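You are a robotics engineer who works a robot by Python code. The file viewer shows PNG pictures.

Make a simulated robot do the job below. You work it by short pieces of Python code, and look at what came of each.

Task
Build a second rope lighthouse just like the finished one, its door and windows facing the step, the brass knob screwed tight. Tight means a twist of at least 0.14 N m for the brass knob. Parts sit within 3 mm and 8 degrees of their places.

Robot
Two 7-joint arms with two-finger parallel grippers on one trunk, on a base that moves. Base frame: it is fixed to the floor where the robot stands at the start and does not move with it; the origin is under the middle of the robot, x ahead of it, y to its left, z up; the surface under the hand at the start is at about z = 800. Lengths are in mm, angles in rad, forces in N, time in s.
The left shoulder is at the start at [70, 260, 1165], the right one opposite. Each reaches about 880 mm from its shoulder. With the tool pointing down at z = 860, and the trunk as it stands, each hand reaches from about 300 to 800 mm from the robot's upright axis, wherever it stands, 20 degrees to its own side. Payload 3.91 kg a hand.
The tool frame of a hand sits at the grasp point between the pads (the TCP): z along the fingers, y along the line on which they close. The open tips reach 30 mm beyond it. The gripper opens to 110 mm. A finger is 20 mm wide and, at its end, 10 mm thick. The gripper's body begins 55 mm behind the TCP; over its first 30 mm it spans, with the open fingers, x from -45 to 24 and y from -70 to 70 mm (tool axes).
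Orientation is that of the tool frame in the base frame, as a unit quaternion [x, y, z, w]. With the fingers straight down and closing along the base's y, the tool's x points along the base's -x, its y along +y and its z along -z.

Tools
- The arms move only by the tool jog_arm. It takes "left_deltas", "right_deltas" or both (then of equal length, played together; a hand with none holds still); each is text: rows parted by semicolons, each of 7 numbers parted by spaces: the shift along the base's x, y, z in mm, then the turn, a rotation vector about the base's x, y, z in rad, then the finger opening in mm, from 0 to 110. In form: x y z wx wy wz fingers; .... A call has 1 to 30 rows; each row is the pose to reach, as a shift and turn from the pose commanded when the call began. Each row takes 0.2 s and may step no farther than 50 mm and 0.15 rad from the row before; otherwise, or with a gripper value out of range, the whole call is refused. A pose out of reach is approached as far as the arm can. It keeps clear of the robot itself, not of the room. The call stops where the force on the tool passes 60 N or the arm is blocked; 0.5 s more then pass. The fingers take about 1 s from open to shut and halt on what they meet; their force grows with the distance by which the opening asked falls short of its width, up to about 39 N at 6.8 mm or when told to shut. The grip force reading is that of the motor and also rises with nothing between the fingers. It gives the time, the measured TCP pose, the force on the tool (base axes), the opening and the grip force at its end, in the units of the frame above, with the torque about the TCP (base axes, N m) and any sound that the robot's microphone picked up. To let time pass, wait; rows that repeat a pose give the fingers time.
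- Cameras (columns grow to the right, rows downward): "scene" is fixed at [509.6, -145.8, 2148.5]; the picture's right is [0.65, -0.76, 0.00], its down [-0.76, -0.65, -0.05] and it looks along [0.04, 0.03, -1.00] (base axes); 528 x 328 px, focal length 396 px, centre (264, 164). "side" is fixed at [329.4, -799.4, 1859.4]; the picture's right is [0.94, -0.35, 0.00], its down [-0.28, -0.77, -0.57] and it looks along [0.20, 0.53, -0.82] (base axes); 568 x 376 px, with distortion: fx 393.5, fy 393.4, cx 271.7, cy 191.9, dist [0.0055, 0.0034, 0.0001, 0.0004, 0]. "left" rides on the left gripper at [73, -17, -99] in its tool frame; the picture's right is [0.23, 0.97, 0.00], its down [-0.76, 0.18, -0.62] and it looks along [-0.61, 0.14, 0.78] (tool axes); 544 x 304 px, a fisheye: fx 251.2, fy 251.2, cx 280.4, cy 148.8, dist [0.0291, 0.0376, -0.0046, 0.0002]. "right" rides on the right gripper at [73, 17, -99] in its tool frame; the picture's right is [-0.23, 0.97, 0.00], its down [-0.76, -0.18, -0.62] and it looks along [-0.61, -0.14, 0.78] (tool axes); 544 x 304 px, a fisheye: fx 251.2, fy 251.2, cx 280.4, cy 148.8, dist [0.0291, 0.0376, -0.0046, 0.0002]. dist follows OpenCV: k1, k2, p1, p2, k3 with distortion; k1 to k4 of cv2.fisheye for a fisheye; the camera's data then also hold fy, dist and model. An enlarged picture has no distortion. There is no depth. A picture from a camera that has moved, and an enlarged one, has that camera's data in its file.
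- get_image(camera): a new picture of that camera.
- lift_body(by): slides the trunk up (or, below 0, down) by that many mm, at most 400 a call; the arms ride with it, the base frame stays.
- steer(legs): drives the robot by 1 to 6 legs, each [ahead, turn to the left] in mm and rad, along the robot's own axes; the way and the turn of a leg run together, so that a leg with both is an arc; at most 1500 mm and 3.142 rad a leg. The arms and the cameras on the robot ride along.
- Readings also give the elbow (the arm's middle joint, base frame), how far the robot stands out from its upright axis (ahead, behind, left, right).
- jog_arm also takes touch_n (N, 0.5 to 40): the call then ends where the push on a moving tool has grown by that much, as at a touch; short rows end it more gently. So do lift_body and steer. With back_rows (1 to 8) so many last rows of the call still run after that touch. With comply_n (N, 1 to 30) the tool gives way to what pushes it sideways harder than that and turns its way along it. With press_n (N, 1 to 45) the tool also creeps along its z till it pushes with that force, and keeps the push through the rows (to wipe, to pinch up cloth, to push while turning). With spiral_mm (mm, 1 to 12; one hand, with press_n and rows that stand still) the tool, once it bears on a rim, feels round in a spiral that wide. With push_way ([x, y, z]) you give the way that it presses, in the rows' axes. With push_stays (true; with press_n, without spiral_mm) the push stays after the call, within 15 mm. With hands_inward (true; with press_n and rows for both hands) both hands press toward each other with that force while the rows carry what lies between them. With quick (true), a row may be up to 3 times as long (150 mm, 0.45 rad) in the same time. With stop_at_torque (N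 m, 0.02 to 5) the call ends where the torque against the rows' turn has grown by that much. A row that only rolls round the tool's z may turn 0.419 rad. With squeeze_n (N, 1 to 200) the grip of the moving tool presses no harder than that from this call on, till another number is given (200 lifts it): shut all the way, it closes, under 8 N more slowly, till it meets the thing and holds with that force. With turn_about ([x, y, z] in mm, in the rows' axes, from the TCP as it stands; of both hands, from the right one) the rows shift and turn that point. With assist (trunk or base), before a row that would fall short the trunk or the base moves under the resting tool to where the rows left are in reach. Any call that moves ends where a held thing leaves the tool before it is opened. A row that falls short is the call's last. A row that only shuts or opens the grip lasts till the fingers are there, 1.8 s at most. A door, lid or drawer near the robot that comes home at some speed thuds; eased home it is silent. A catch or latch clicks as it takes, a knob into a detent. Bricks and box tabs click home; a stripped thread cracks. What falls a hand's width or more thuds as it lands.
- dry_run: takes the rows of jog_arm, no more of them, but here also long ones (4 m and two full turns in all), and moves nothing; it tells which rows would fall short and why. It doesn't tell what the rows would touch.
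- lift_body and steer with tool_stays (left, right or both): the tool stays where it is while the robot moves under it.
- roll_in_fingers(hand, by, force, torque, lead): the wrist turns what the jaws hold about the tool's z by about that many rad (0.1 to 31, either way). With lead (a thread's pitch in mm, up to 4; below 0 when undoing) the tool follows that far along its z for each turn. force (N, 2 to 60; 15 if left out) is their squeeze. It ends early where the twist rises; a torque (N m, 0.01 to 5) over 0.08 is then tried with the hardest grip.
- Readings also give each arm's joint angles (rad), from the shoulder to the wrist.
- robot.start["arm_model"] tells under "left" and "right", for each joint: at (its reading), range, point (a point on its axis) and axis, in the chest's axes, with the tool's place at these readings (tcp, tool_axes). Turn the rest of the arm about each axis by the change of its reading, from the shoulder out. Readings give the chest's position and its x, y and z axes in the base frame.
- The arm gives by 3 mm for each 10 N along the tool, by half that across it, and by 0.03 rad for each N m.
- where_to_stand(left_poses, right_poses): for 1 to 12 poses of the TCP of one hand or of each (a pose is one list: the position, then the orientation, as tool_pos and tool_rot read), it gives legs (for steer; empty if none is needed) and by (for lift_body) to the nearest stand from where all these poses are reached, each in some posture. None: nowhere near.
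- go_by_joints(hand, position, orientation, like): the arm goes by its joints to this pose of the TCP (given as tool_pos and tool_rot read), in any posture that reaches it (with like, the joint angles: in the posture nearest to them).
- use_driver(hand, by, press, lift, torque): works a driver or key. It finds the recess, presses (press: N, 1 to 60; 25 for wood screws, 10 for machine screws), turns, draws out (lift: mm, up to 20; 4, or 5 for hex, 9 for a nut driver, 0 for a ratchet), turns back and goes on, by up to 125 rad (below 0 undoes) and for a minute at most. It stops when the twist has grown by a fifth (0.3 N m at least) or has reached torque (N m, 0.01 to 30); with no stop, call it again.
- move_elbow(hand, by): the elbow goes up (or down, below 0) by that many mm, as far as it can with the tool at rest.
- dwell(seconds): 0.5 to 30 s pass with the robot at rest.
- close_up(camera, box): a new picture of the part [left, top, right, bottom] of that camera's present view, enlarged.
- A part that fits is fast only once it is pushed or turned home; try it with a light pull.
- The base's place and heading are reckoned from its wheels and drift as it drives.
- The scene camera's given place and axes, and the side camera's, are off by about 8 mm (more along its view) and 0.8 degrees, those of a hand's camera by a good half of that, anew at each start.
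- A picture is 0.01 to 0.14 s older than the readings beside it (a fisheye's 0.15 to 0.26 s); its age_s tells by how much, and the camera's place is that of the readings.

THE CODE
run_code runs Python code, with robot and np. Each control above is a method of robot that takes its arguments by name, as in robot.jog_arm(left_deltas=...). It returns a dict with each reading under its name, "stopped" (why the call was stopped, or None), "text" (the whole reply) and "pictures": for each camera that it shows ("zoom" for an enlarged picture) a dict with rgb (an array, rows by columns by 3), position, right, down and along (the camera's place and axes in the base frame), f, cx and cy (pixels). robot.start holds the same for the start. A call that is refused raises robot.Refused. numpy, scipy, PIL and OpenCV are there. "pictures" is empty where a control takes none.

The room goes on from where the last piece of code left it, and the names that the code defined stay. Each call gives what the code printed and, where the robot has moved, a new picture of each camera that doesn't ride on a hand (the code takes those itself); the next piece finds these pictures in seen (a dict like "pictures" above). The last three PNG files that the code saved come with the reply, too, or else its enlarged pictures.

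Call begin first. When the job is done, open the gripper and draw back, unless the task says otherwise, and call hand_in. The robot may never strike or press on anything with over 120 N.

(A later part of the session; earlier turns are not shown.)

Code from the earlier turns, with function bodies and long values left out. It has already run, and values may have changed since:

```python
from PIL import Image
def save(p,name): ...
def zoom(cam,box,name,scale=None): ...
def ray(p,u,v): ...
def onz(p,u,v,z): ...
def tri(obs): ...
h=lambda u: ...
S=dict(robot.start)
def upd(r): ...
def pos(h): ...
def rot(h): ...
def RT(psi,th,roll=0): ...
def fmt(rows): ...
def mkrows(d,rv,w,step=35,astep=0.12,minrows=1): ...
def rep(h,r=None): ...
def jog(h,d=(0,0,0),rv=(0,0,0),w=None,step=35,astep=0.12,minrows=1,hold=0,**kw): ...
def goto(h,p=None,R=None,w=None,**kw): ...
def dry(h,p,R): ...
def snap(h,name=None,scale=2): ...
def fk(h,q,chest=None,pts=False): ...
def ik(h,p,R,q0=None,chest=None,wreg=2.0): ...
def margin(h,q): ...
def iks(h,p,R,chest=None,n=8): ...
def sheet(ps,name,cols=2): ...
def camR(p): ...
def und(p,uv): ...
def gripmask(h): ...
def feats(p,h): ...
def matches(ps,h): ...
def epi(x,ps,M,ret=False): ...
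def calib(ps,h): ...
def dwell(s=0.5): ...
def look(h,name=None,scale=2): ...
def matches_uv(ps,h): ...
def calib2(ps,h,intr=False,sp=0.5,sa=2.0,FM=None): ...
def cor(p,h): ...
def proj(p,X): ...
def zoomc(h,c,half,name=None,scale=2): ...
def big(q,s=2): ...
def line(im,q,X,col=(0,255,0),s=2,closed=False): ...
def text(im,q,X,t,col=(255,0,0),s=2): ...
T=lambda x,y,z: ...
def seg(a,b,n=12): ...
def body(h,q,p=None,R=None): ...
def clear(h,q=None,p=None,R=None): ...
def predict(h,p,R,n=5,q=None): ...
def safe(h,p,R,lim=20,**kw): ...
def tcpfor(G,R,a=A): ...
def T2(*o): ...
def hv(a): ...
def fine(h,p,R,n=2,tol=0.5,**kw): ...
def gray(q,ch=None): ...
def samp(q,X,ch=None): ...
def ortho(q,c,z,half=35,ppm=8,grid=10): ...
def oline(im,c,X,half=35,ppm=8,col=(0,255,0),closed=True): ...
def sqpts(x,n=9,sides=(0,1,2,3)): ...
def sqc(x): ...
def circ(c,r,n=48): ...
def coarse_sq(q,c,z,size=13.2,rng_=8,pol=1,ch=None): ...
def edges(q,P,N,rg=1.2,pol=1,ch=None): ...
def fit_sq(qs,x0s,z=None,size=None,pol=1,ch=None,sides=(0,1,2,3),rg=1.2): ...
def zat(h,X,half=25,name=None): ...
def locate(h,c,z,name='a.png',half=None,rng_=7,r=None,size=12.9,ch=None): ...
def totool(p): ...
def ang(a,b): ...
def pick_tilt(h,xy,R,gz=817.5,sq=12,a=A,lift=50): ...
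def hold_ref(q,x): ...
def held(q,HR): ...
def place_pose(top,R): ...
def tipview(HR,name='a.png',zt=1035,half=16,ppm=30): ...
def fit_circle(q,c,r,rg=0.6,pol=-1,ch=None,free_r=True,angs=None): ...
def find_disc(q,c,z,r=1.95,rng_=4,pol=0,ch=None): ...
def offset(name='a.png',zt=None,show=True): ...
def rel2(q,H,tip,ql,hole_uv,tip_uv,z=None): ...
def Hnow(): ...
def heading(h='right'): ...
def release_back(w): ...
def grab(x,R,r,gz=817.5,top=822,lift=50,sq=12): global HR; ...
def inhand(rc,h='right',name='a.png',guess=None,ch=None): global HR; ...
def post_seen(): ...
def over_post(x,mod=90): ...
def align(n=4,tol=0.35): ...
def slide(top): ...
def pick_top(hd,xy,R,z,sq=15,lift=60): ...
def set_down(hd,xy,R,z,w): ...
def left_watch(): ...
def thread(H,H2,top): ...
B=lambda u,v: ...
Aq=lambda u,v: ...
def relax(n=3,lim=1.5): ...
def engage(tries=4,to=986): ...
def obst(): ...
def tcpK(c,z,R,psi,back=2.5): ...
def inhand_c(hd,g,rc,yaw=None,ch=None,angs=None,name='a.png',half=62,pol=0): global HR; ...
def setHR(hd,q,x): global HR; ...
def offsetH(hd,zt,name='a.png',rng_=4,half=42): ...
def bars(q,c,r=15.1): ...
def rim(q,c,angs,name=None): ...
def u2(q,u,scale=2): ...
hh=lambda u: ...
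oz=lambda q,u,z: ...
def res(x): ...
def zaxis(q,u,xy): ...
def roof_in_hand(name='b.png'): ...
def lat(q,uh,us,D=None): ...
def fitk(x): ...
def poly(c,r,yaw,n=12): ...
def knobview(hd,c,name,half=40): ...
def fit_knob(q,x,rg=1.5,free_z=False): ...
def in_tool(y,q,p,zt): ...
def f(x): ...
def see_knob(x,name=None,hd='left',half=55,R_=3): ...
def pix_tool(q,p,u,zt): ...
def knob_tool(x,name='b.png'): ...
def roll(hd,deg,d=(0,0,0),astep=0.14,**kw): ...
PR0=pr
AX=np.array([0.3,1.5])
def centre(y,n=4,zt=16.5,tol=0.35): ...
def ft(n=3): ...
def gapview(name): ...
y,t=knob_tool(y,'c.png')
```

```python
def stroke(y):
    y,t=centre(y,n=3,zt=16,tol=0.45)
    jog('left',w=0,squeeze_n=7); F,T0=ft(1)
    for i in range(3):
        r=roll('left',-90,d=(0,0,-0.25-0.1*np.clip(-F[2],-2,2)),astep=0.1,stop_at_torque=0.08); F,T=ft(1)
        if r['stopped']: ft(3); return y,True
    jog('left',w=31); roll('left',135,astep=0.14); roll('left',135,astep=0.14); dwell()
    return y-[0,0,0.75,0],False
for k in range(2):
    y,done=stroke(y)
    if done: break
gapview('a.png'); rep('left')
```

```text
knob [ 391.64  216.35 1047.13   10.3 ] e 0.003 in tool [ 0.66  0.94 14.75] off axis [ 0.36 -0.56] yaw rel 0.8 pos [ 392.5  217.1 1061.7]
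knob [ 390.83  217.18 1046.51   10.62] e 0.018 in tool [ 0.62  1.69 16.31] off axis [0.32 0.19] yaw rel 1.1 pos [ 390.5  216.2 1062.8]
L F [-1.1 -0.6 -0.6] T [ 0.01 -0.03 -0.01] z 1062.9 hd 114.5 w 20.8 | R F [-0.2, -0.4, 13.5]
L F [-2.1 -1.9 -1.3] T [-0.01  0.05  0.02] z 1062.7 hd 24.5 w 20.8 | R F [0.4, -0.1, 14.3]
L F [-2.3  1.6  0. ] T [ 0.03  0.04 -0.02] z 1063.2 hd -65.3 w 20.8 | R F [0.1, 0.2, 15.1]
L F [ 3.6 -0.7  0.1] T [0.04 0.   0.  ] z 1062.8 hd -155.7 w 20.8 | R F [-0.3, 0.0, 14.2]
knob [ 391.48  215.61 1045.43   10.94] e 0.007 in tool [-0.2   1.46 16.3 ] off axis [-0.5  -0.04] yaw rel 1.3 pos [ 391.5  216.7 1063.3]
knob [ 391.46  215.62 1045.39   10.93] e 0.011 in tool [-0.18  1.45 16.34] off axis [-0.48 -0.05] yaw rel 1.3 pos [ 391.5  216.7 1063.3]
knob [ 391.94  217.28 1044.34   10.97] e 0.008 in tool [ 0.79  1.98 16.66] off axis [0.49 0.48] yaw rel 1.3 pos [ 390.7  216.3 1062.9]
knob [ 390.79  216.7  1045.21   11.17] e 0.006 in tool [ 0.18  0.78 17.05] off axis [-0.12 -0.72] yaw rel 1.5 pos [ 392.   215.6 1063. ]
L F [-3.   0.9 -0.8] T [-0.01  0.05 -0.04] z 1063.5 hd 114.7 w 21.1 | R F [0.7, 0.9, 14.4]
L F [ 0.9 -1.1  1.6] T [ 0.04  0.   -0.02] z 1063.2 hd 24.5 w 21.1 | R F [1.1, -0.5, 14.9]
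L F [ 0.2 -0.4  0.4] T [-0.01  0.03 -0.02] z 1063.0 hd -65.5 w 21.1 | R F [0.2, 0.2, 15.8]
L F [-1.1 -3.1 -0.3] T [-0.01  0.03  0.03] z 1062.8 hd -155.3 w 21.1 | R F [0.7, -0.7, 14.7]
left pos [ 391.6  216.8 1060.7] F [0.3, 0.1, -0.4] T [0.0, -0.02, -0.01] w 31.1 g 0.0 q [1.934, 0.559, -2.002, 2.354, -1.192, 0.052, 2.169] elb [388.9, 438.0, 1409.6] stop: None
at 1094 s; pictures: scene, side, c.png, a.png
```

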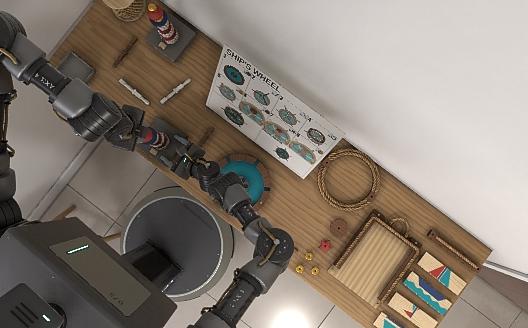

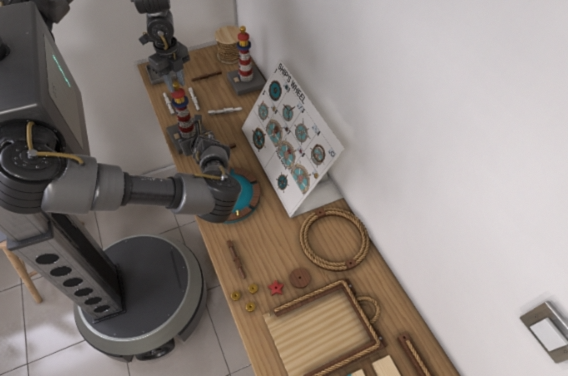

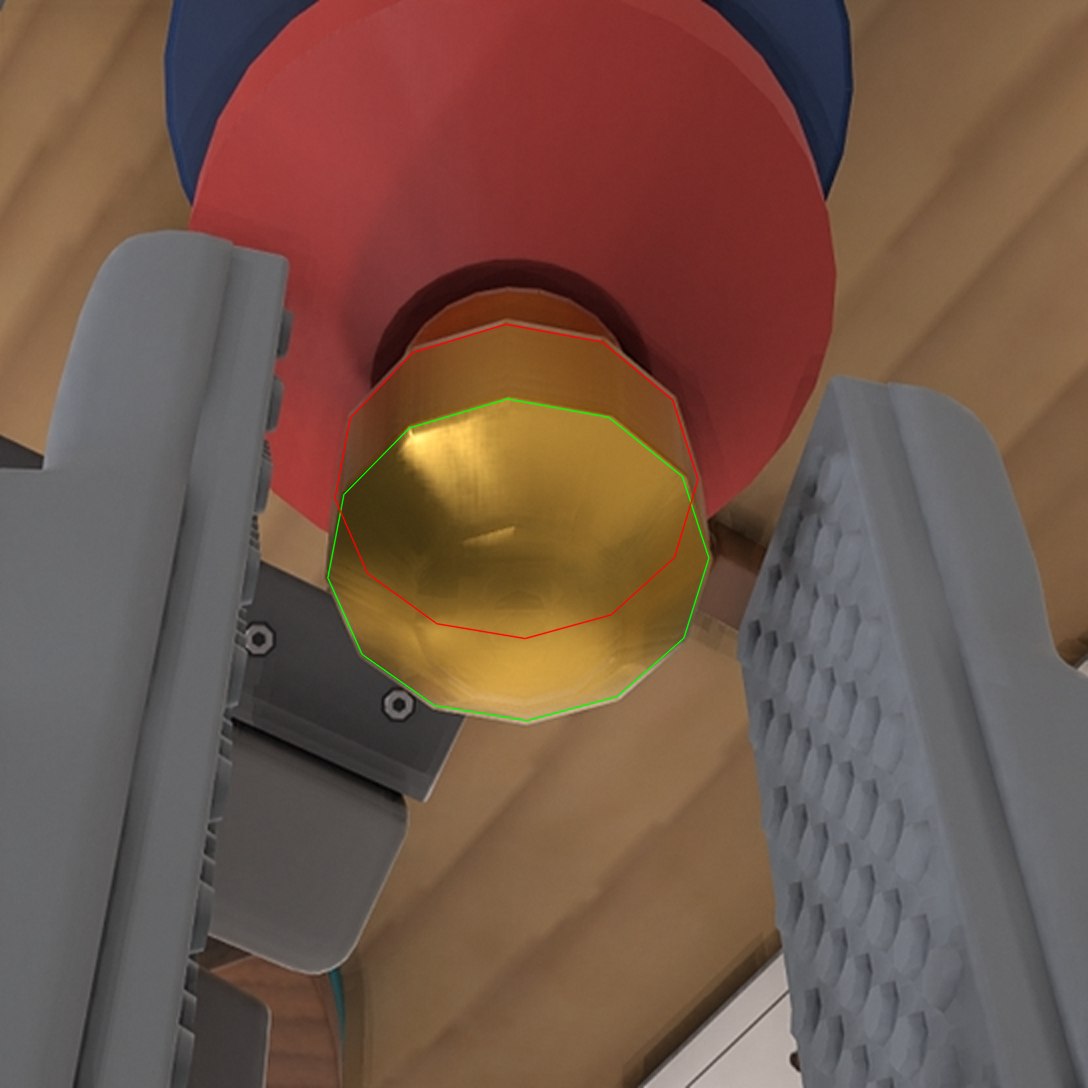

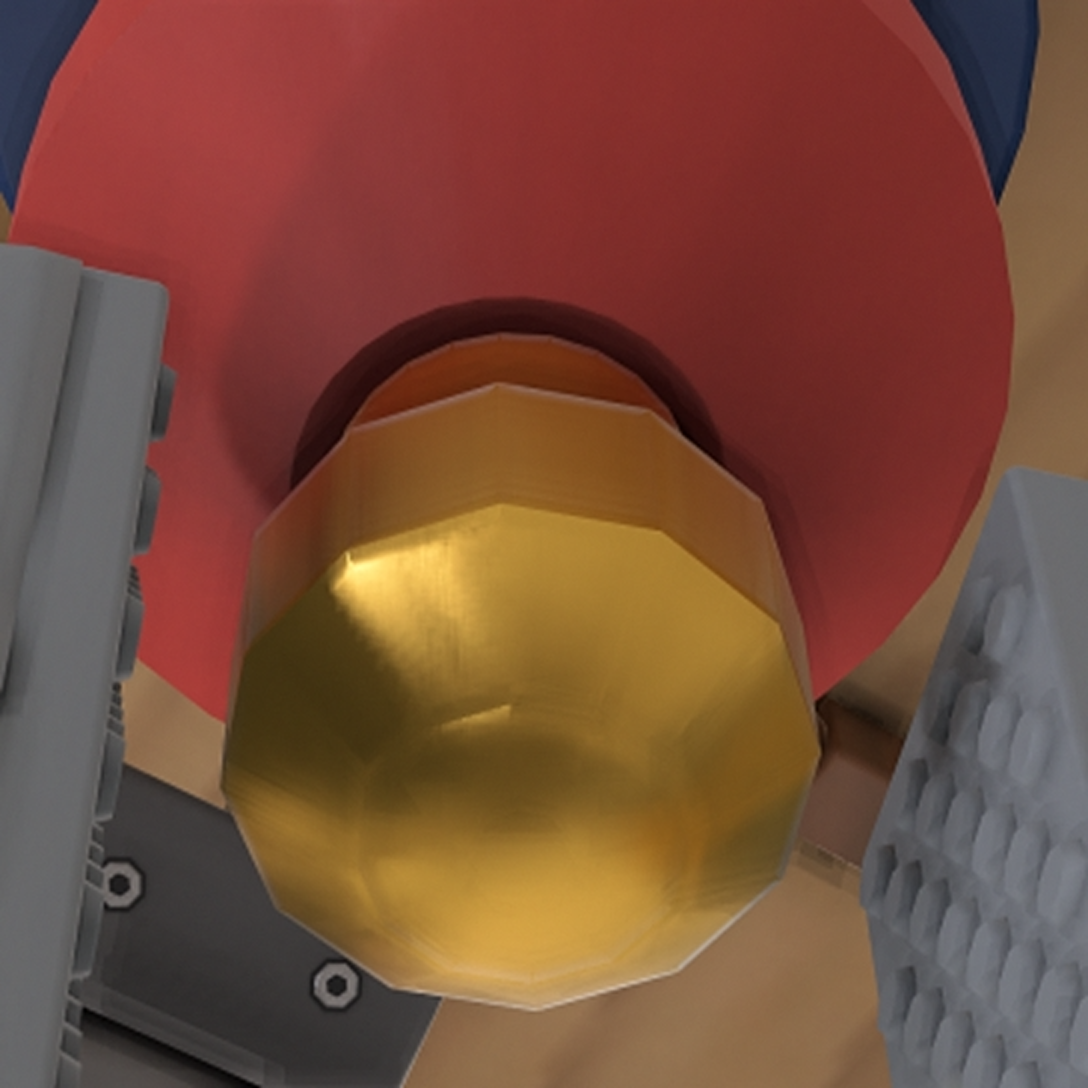

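```python
for k in range(2):
    y,done=stroke(y)
    if done: break
gapview('a.png'); rep('left'); print(done)
```

```text
knob [ 390.83  215.73 1045.52   11.77] e 0.004 in tool [ 0.61  0.55 16.03] off axis [ 0.31 -0.95] yaw rel 2.3 pos [ 391.6  216.8 1060.7]
knob [ 392.05  216.7  1045.73   11.54] e 0.008 in tool [ 0.32  1.66 15.73] off axis [0.02 0.16] yaw rel 2.1 pos [ 390.9  215.4 1061. ]
L F [-0.2 -0.8 -0.6] T [ 0.    0.   -0.02] z 1060.7 hd 114.5 w 21.0 | R F [0.1, 0.6, 14.9]
L F [-0.3 -0.8 -0.8] T [-0.03  0.   -0.04] z 1060.5 hd 24.6 w 21.0 | R F [-0.3, -0.9, 14.3]
L F [2.9 1.  0. ] T [ 0.02 -0.04 -0.02] z 1060.2 hd -65.3 w 21.0 | R F [0.1, -0.6, 14.5]
L F [ 2.8 -0.9  0. ] T [-0.02 -0.07  0.  ] z 1060.1 hd -155.3 w 21.0 | R F [0.7, -0.3, 13.3]
knob [ 391.76  216.64 1044.5    12.31] e 0.013 in tool [-0.17  1.72 16.65] off axis [-0.47  0.22] yaw rel 2.7 pos [ 392.2  216.3 1062.2]
knob [ 391.75  216.64 1044.5    12.06] e 0.006 in tool [-0.16  1.7  16.66] off axis [-0.46  0.2 ] yaw rel 2.4 pos [ 392.2  216.3 1062.3]
knob [ 392.16  216.02 1043.34   12.29] e 0.003 in tool [ 0.57  1.25 16.94] off axis [ 0.27 -0.25] yaw rel 2.6 pos [ 389.7  217.  1062.2]
L F [-2.4  0.2 -0.2] T [ 0.    0.03 -0.02] z 1062.1 hd 114.7 w 21.1 | R F [0.7, 0.5, 13.8]
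L F [-2.2  1.3  1.6] T [ 0.04  0.02 -0.02] z 1061.7 hd 24.7 w 21.1 | R F [-0.8, 0.0, 14.6]
L F [-1.9  0.6  0. ] T [-0.01 -0.05 -0.03] z 1060.9 hd -65.3 w 21.1 | R F [-0.9, -0.1, 15.1]
L F [-2.3  1.2  0. ] T [-0.02  0.03 -0.01] z 1060.7 hd -155.5 w 21.1 | R F [-0.1, -0.7, 13.4]
left pos [ 390.4  216.1 1060.2] F [0.6, -0.1, 0.0] T [-0.01, -0.04, 0.02] w 31.5 g 0.0 q [1.941, 0.557, -2.025, 2.356, -1.168, 0.044, 2.169] elb [388.3, 434.4, 1417.4] stop: None
False
at 1146 s; pictures: scene, side, c.png, a.png
```

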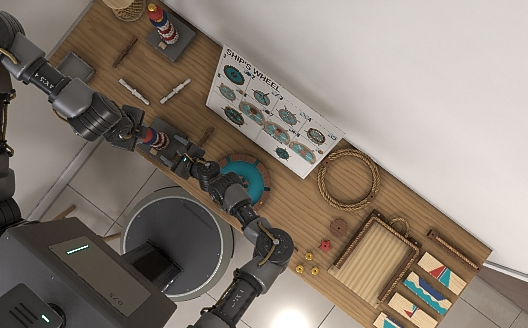

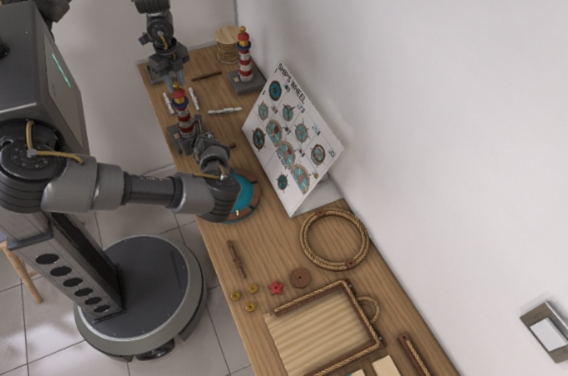

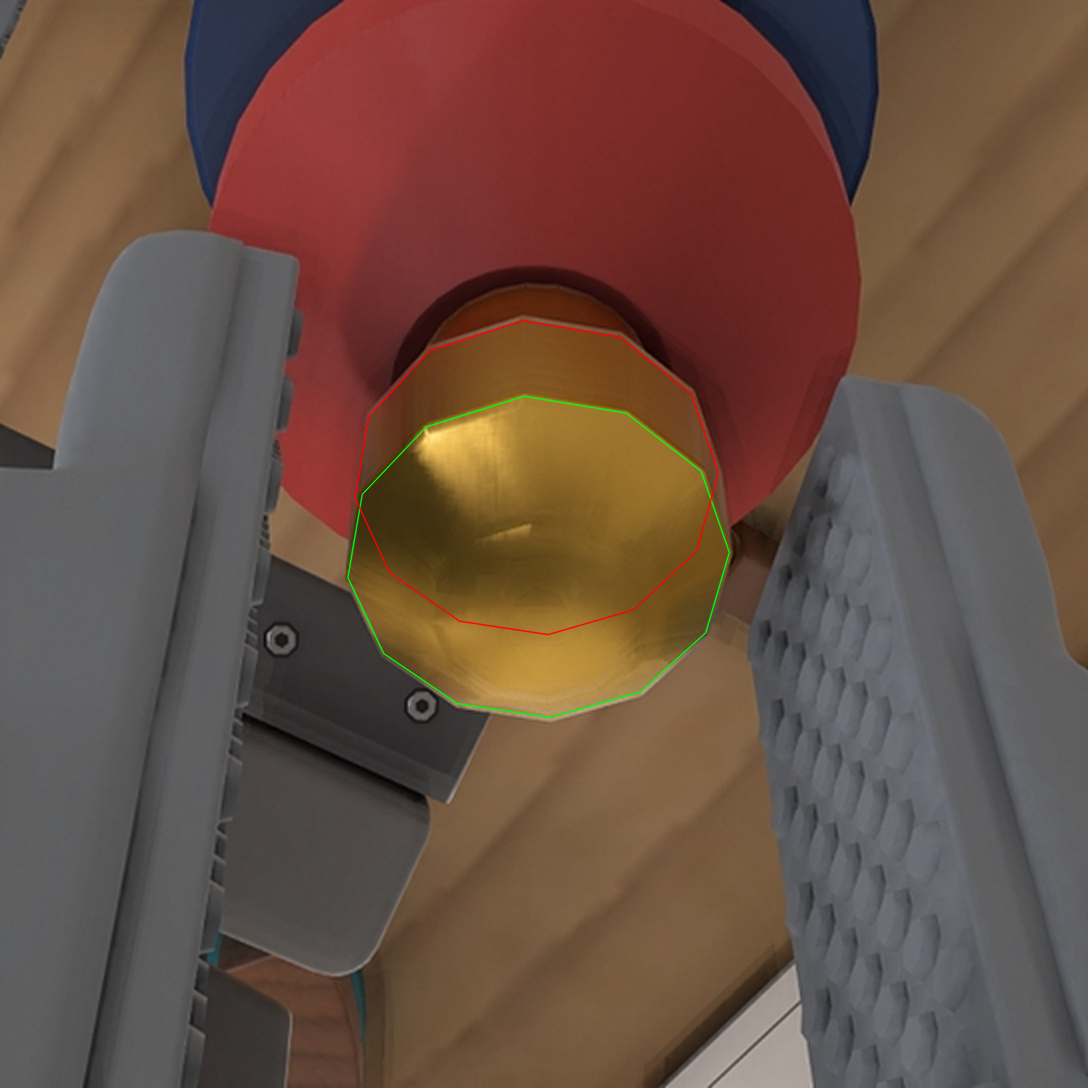

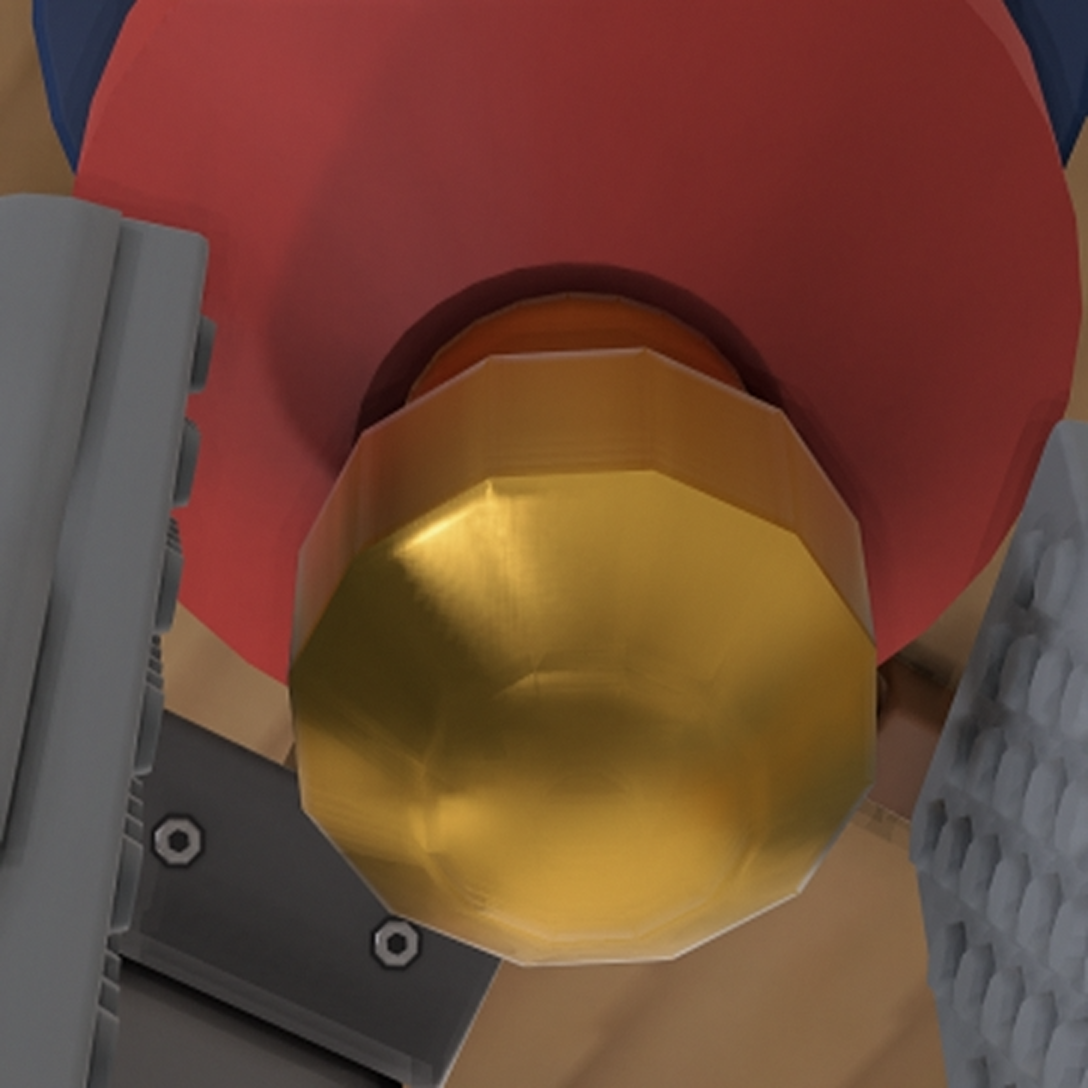

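```python
y,t=knob_tool(y+[0,0,0,15],'c.png')
pl=cor(snap('left'),'left'); zoomc('left',proj(pl,[391.5,216.3,985])[0],70,'b.png')
pr=cor(snap('right','a.png'),'right'); print(np.abs(pr['rgb'].astype(float)-PR0['rgb']).mean())
```

```text
knob [ 391.18  217.44 1043.49   26.2 ] e 0.006 in tool [ 0.03  1.33 16.83] off axis [-0.27 -0.17] yaw rel -13.5 pos [ 390.4  216.1 1060.3]
12.019053550696594
at 1146 s; pictures: scene, side, c.png, b.png, a.png
```

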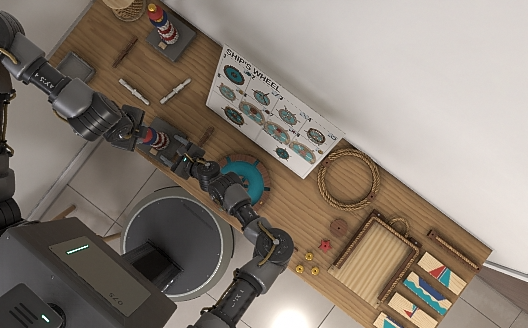

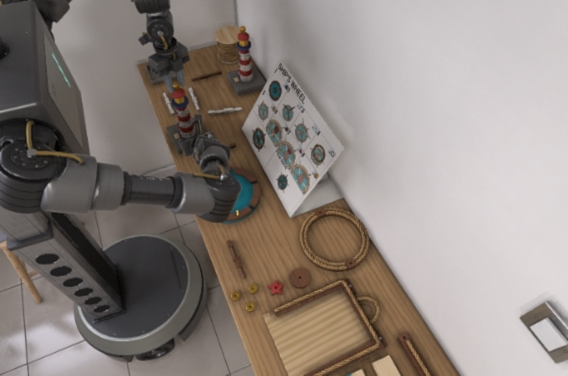

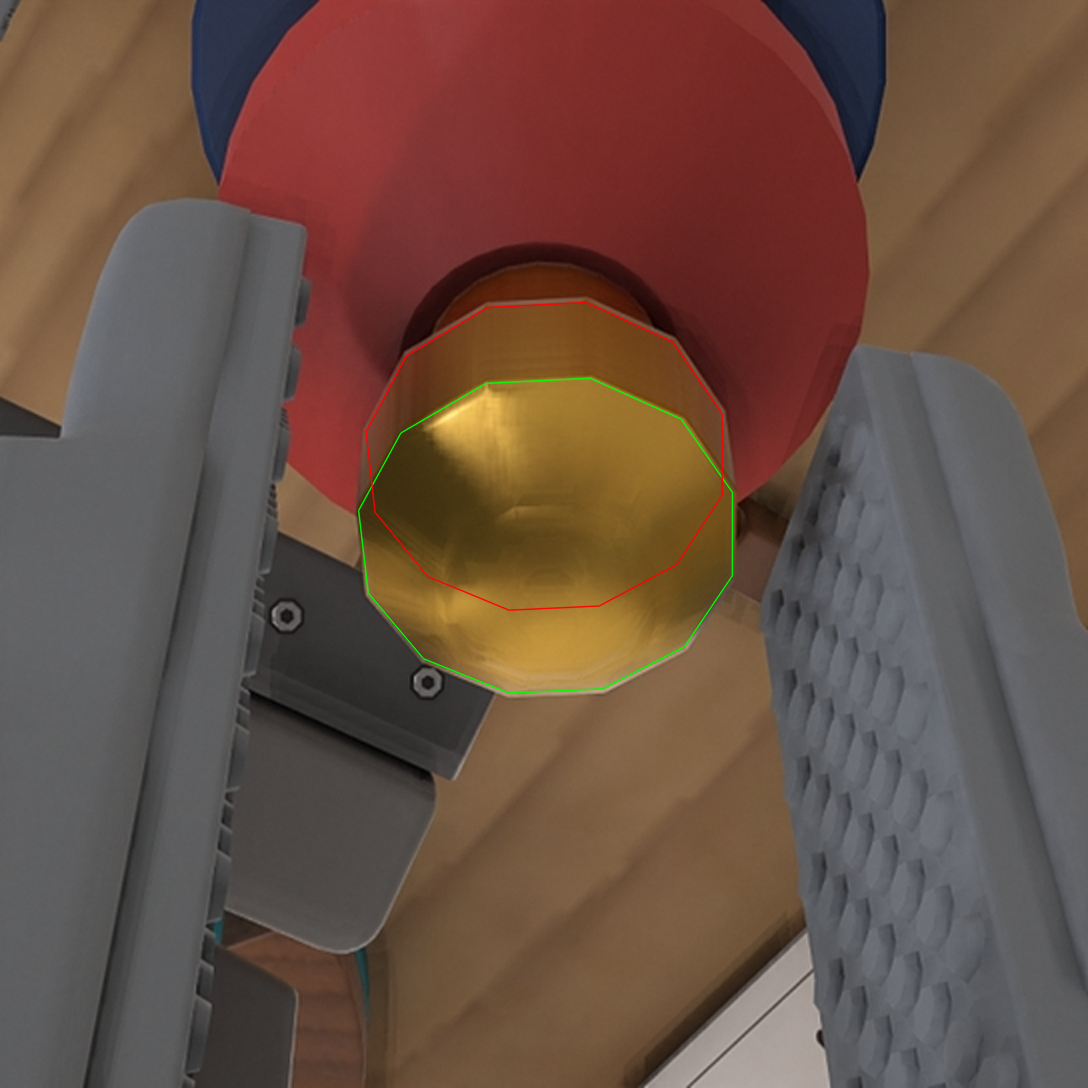

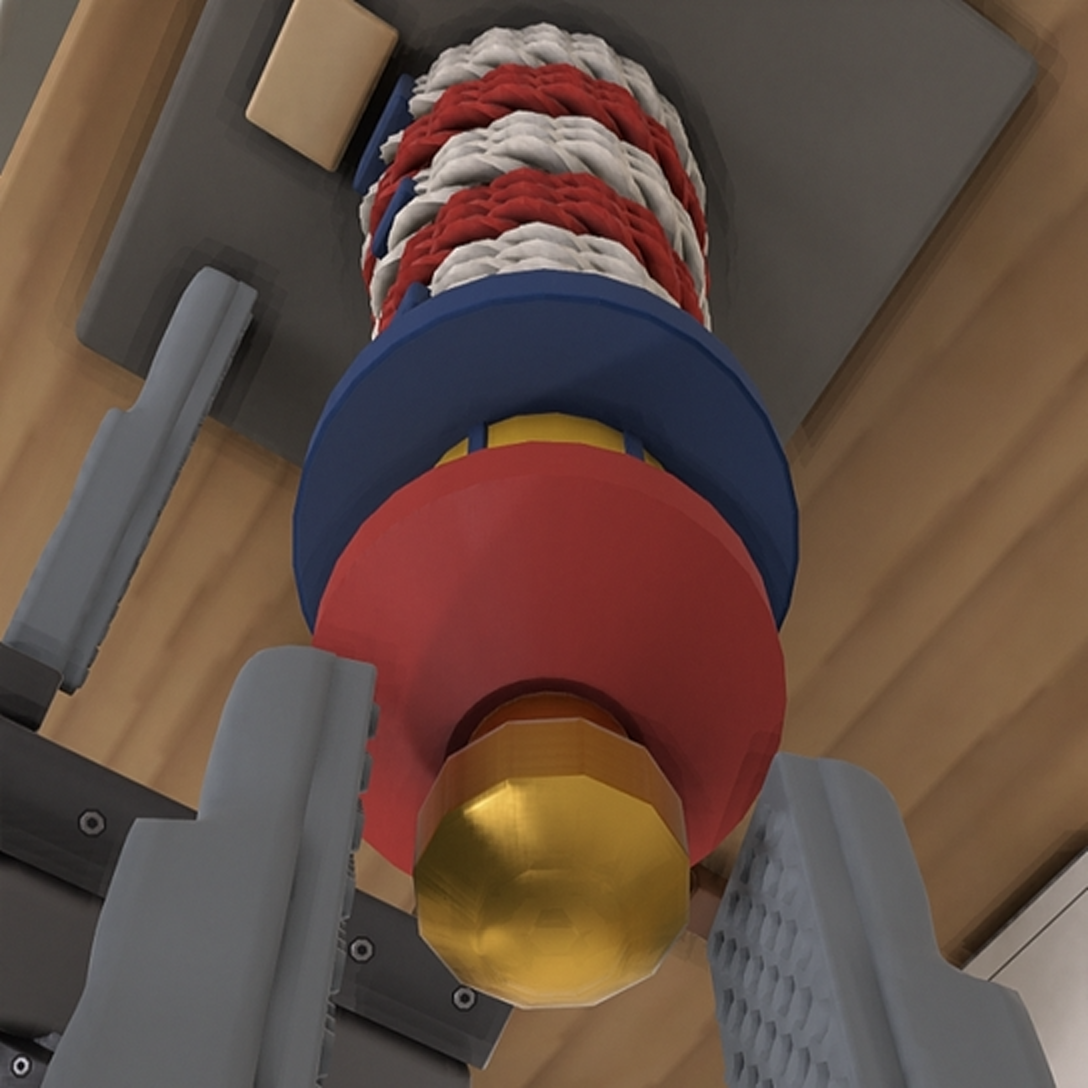

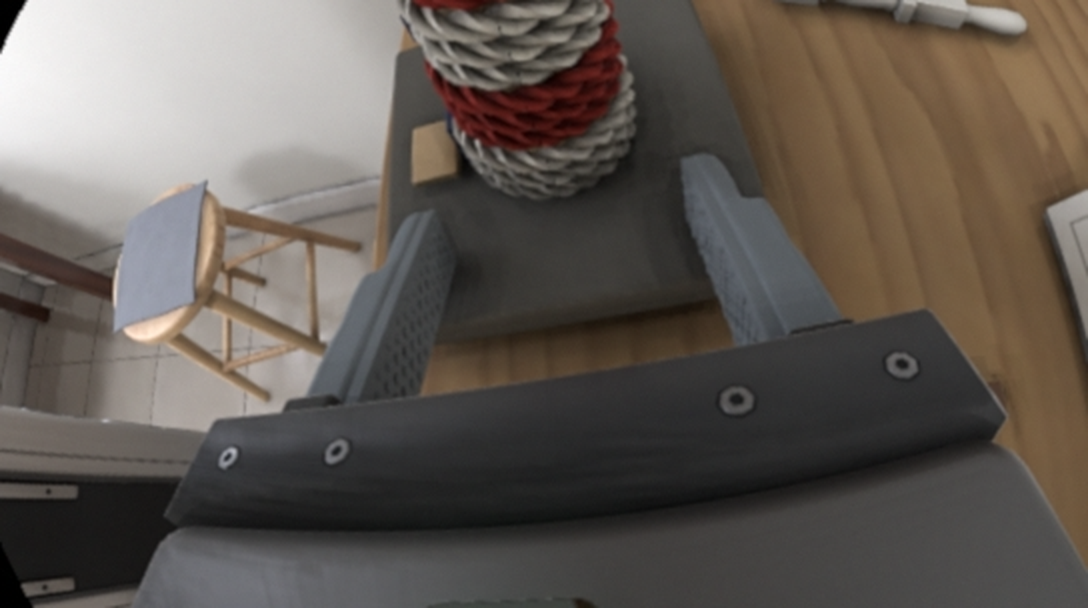

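```python
print([k for k in S.keys()])
jog('left',w=0,squeeze_n=20); F,T0=ft(6); rep('left')
def slow(deg,lim):
    r=roll('left',-deg,astep=0.01,stop_at_torque=lim)
    print('end T',r['left_wrist_torque'],'R T',r['right_wrist_torque'],'hd %.1f'%heading('left'),[l for l in r['text'].split('\n') if 'sound' in l.lower() or 'hear' in l.lower()])
    return r
for i in range(3):
    r=slow(4,0.12); ft(2)
    if r['stopped']: break
gapview('a.png');
```

```text
['stopped', 'text', 'time', 'left_tool_pos', 'left_tool_rot', 'left_force', 'left_wrist_torque', 'left_width', 'left_grasp_force', 'left_joint angles', 'left_elbow', 'right_tool_pos', 'right_tool_rot', 'right_force', 'right_wrist_torque', 'right_width', 'right_grasp_force', 'right_joint angles', 'right_elbow', 'trunk travel left (down, up)', 'robot x, y, heading', 'stands out', 'chest position', 'chest axes', 'pictures', 'arm_model', "left joints allow a turn about the tool's z of", "right joints allow a turn about the tool's z of", 'left_mean force', 'right_mean force', 'stopped in row 7 (left hand)', 'stopped in row 8 (right hand)', 'stopped in row 14 (right hand)', 'stopped in row 10 (right hand)', 'stopped in row 8 (left hand)', 'stopped in row 9 (right hand)', 'stopped in row 12 (right hand)', 'stopped in row 18 (right hand)', 'stopped in row 4 (right hand)', 'stopped in row 11 (right hand)', 'right hand out of reach, approached as far as the arm can', 'stopped in row 14 (left hand)', 'stopped in row 22 (left hand)', 'stopped in row 7 (right hand)', 'stopped in row 11 (left hand)', 'stopped in row 6 (left hand)', 'stopped in row 16 (right hand)', 'right_still pressing with']
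L F [ 0.1 -0.6  2.1] T [-0.012  0.03  -0.017] z 1061.6 hd 114.7 w 21.0 | R F [0.4, 0.4, 13.6]
left pos [ 392.   215.5 1061.6] F [0.2, -0.5, 2.1] T [0.03, 0.01, -0.02] w 21.0 g 19.1 q [1.941, 0.555, -2.023, 2.356, -1.169, 0.042, 2.171] elb [388.3, 434.4, 1417.4] stop: None
end T [-0.01, 0.04, 0.04] R T [0.24, 0.27, -0.03] hd 111.0 []
L F [-0.3 -1.2  1.7] T [-0.045  0.05   0.025] z 1061.6 hd 110.9 w 21.0 | R F [0.0, 0.4, 13.7]
end T [-0.05, 0.0, 0.14] R T [0.27, 0.24, -0.02] hd 107.0 []
L F [0.8 2.9 2.6] T [-0.015  0.005 -0.01 ] z 1061.5 hd 106.9 w 21.0 | R F [0.4, 0.1, 13.7]
end T [-0.01, 0.02, 0.1] R T [0.23, 0.24, -0.02] hd 103.0 []
L F [ 0.2 -0.6  2.4] T [-0.015  0.025  0.035] z 1061.5 hd 103.0 w 21.0 | R F [-0.2, 0.0, 13.7]
at 1159 s; pictures: scene, side, a.png
```

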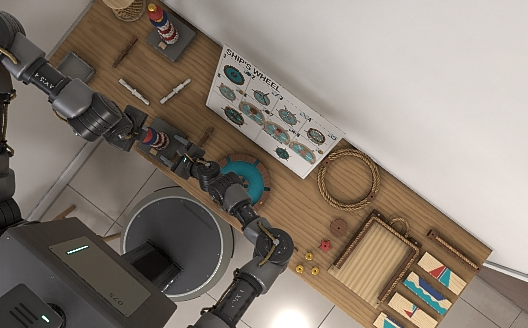

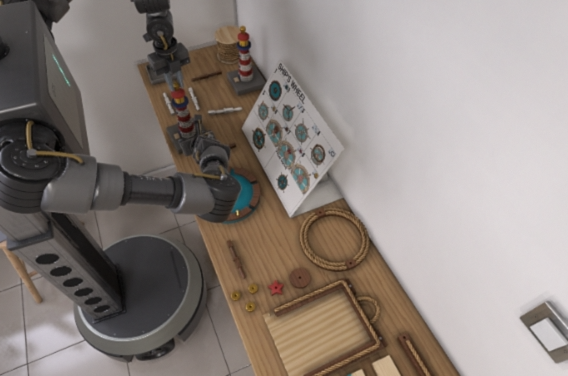

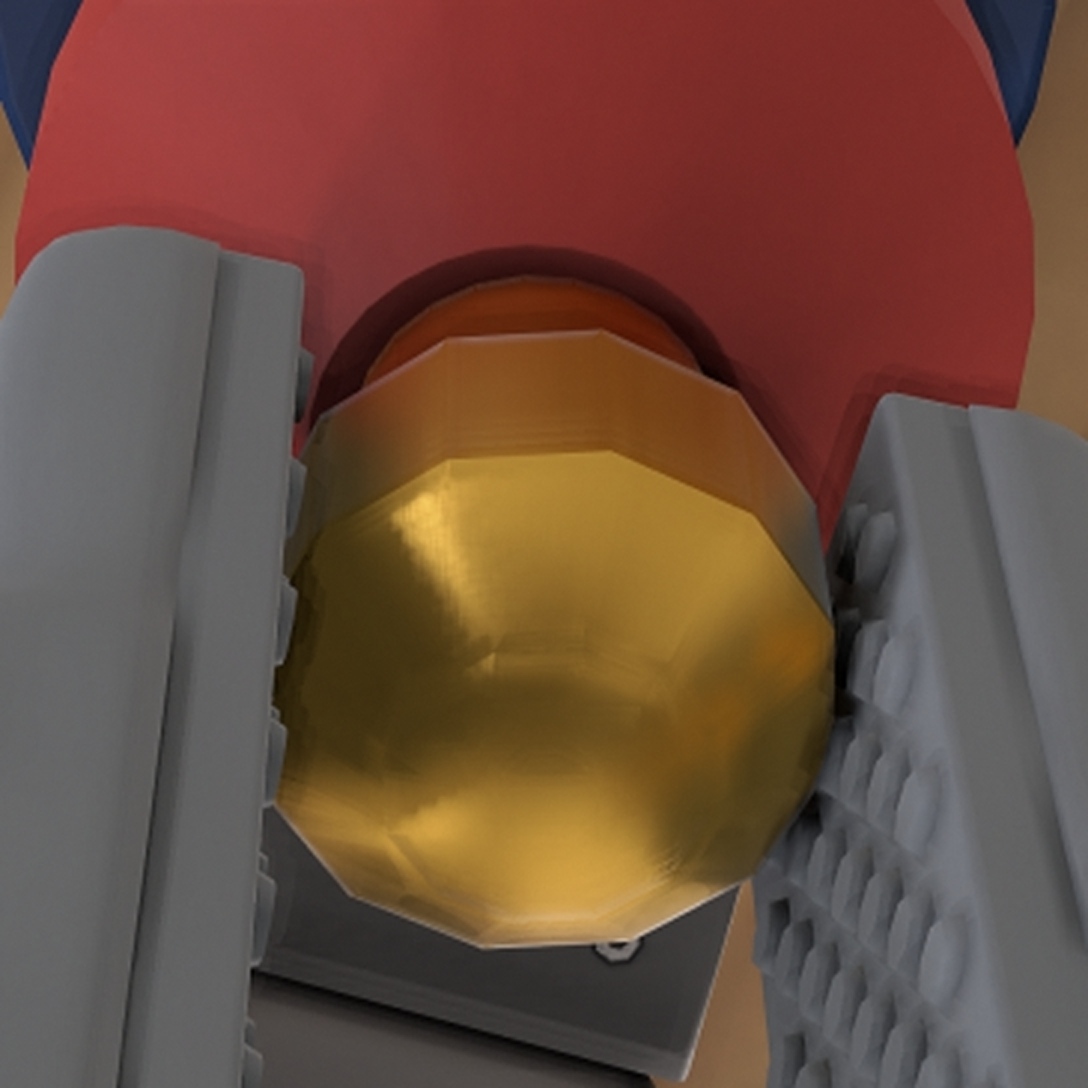

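```python
jog('left',w=0,squeeze_n=30); dwell(); rep('left')
Ts=[]
for i in range(10):
    r=slow(4,0.22); Ts.append(r['left_wrist_torque'][2])
    if r['stopped'] or (len(Ts)>1 and np.mean(Ts[-2:])>=0.18): break
print(Ts); ft(2); gapview('a.png');
```

```text
left pos [ 391.9  215.5 1061.5] F [0.6, -0.6, 2.0] T [-0.03, 0.01, 0.06] w 20.7 g 31.0 q [1.936, 0.559, -2.014, 2.358, -1.178, 0.042, 1.96] elb [386.9, 437.4, 1415.7] stop: None
end T [0.01, 0.02, 0.07] R T [0.23, 0.31, 0.0] hd 98.8 []
end T [-0.02, 0.03, 0.06] R T [0.23, 0.22, -0.02] hd 94.8 []
end T [-0.03, 0.05, 0.07] R T [0.26, 0.24, 0.02] hd 90.6 []
end T [-0.02, 0.03, 0.08] R T [0.23, 0.23, 0.01] hd 86.8 []
end T [-0.03, 0.02, 0.07] R T [0.23, 0.29, -0.03] hd 82.8 []
end T [-0.06, 0.06, 0.09] R T [0.28, 0.25, 0.01] hd 78.6 []
end T [0.03, 0.06, 0.08] R T [0.22, 0.26, 0.02] hd 74.9 []
end T [-0.09, 0.01, 0.1] R T [0.23, 0.24, 0.0] hd 71.0 []
end T [-0.06, 0.0, 0.08] R T [0.23, 0.25, 0.01] hd 66.8 []
end T [-0.02, 0.02, 0.06] R T [0.23, 0.27, -0.02] hd 63.2 []
[0.07, 0.06, 0.07, 0.08, 0.07, 0.09, 0.08, 0.1, 0.08, 0.06]
L F [-2.1  1.2  1.9] T [0.01 0.03 0.04] z 1061.4 hd 63.1 w 20.7 | R F [0.0, -0.2, 14.1]
at 1178 s; pictures: scene, side, a.png
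```

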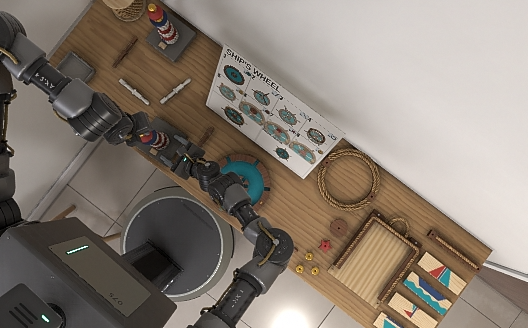

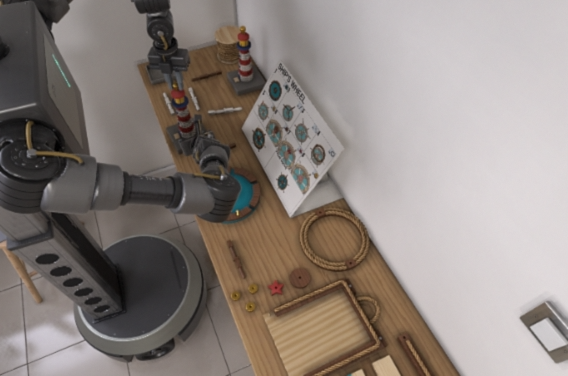

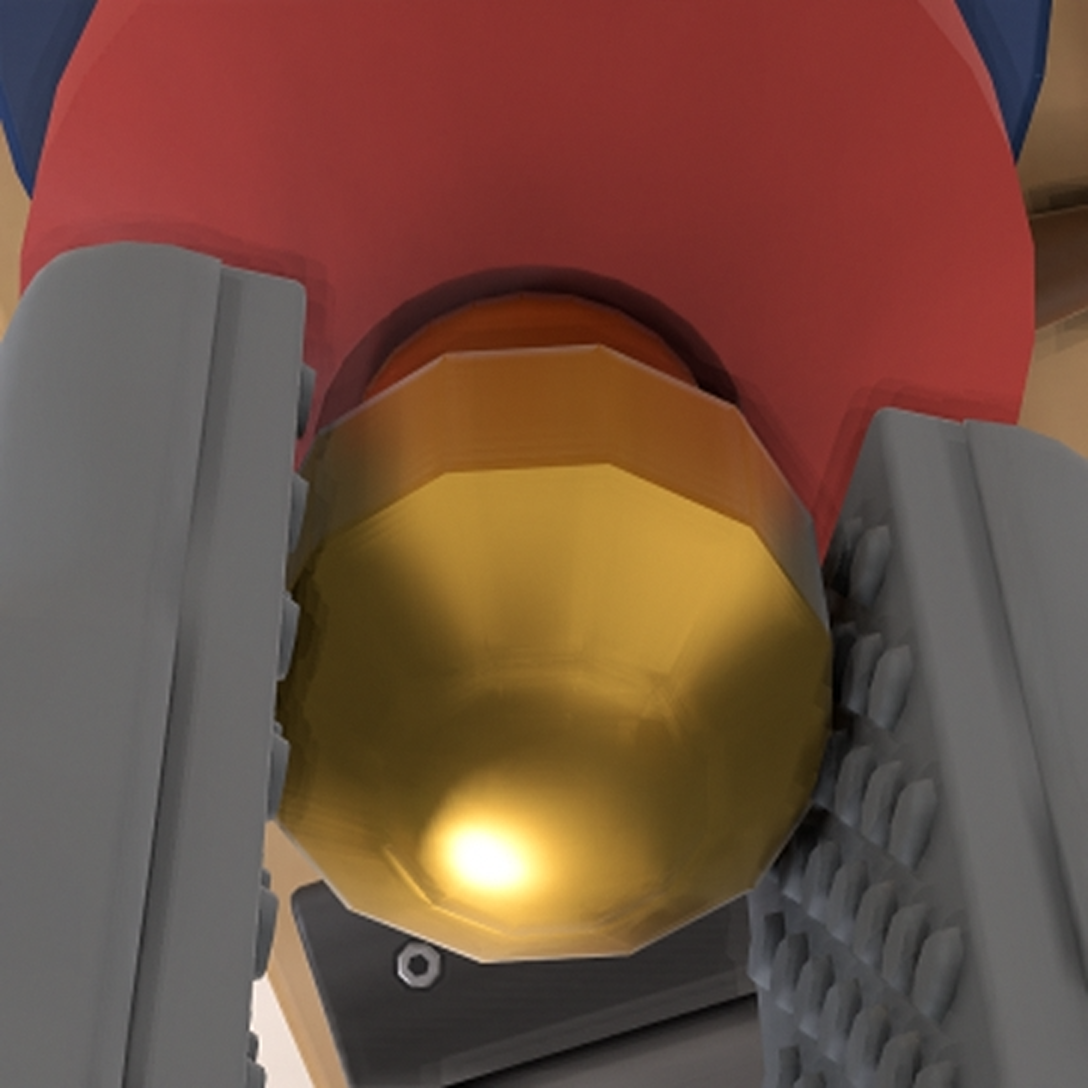

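```python
def slow(deg,lim,st=0.015):
    T0=S['left_wrist_torque'][2]
    r=roll('left',-deg,d=(0,0,-deg/360),astep=st,stop_at_torque=lim)
    T1=r['left_wrist_torque'][2]
    extra=[l for l in r['text'].split('\n') if not any(l.startswith(k) for k in ['time','left','right','trunk','robot x','stands','chest'])]
    print('start T',T0,'end T',T1,'F',r['left_force'],'hd %.1f'%heading('left'),extra)
    return r
Ts=[]
for i in range(6):
    r=slow(12,0.13); Ts.append(r['left_wrist_torque'][2])
    if r['stopped'] or (len(Ts)>1 and np.mean(Ts[-2:])>=0.17): break
ft(3)
pl=cor(snap('left'),'left'); zoomc('left',proj(pl,[391.5,216.3,1000])[0],60,'b.png')
pr=cor(snap('right','a.png'),'right')
```

```text
start T 0.03 end T 0.13 F [-2.4, 0.7, 0.2] hd 51.2 []
start T 0.13 end T 0.08 F [-1.6, 1.5, 2.4] hd 39.3 []
start T 0.08 end T 0.1 F [-0.7, -0.7, -0.8] hd 26.7 []
start T 0.1 end T 0.11 F [-1.4, 1.9, 1.3] hd 14.8 []
start T 0.11 end T 0.18 F [-1.7, 1.3, 1.1] hd 3.2 []
start T 0.18 end T 0.17 F [-3.4, 2.2, 0.9] hd -8.7 []
L F [-1.8  1.1 -0.3] T [0.    0.017 0.09 ] z 1061.3 hd -9.2 w 20.7 | R F [-0.2, -1.1, 14.3]
at 1197 s; pictures: scene, side, b.png, a.png
```

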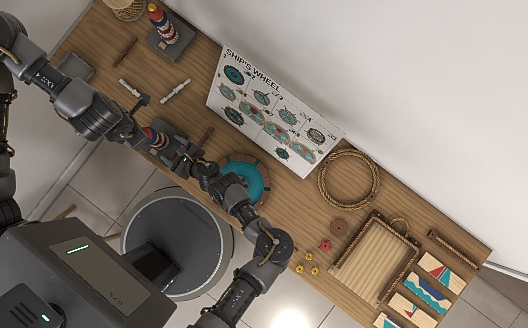

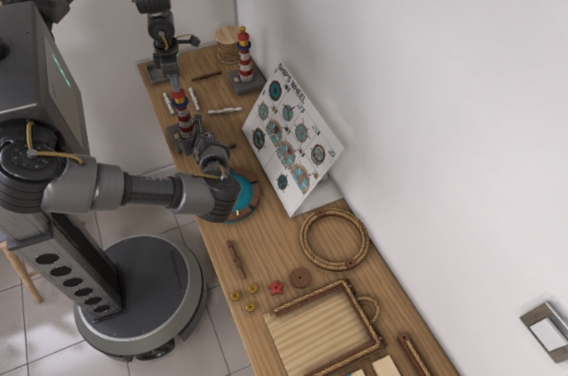

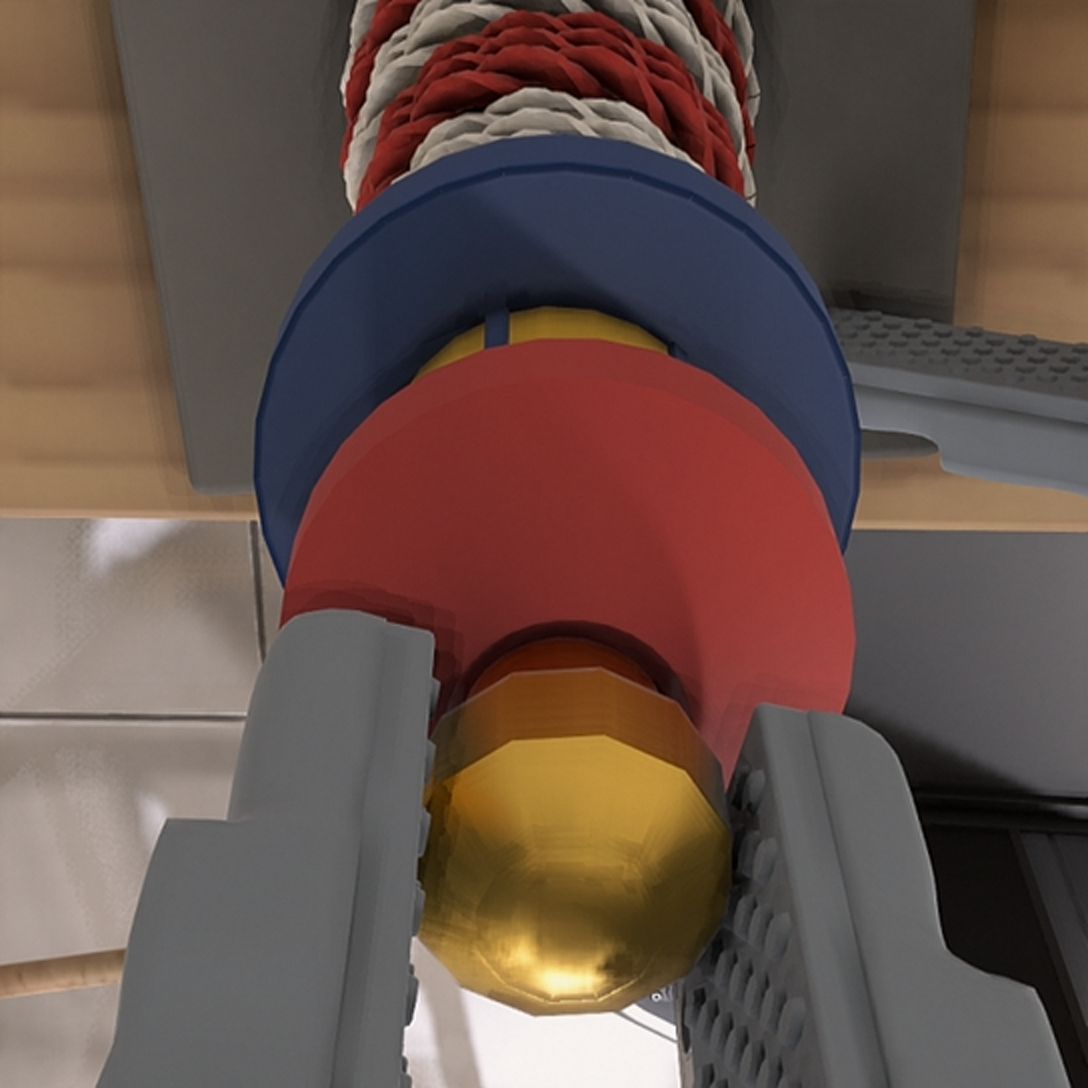

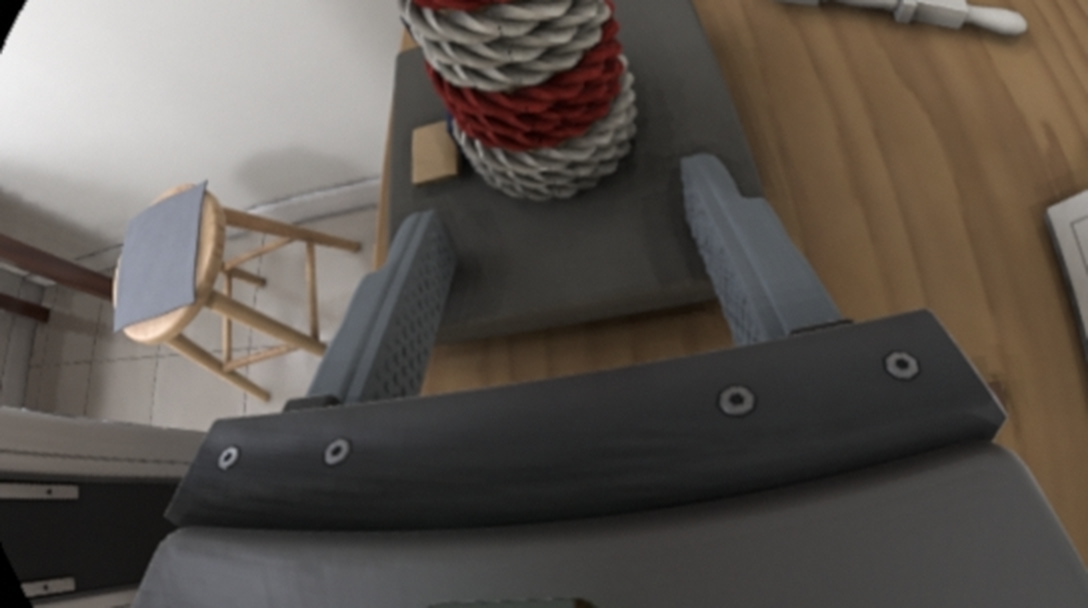

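```python
def lantern_yaw(name='b.png'):
    dwell(); pl=cor(snap('left'),'left'); q=zoomc('left',proj(pl,[391.5,216.3,985])[0],50)
    az=np.degrees(np.arctan2(*(q['position'][:2]-[391.5,216.3])[::-1]))
    c,r,e=fit_circle(q,[391.5,216.3,978.6],27.3,2.5,0,None,angs=az+np.arange(-75,76,6)); 
    an=az+np.arange(-60,60,0.25); I=samp(q,np.array([[c[0],c[1],980.0]+15.3*hv(a) for a in an]),(1,0.5,-1.5))
    im=ortho(q,c,980,32,14); oline(im,c,circ(c,15.3),32,14); 
    for a in range(37,397,60): oline(im,c,np.array([c+13*hv(a),c+20*hv(a)]),32,14,(255,0,255))
    Image.fromarray(im).save(name)
    from scipy.signal import find_peaks
    pk,_=find_peaks(-I,prominence=0.25*(I.max()-I.min()),plateau_size=1)
    print('gallery',c.round(1),round(r,2),'az %.1f'%az,'bars',an[pk].round(1),(an[pk]%60).round(1))
lantern_yaw()
```

```text
gallery [395.9 215.6 978.6] 25.42 az 4.6 bars [-22.1] [37.9]
at 1198 s; pictures: scene, side, b.png
```

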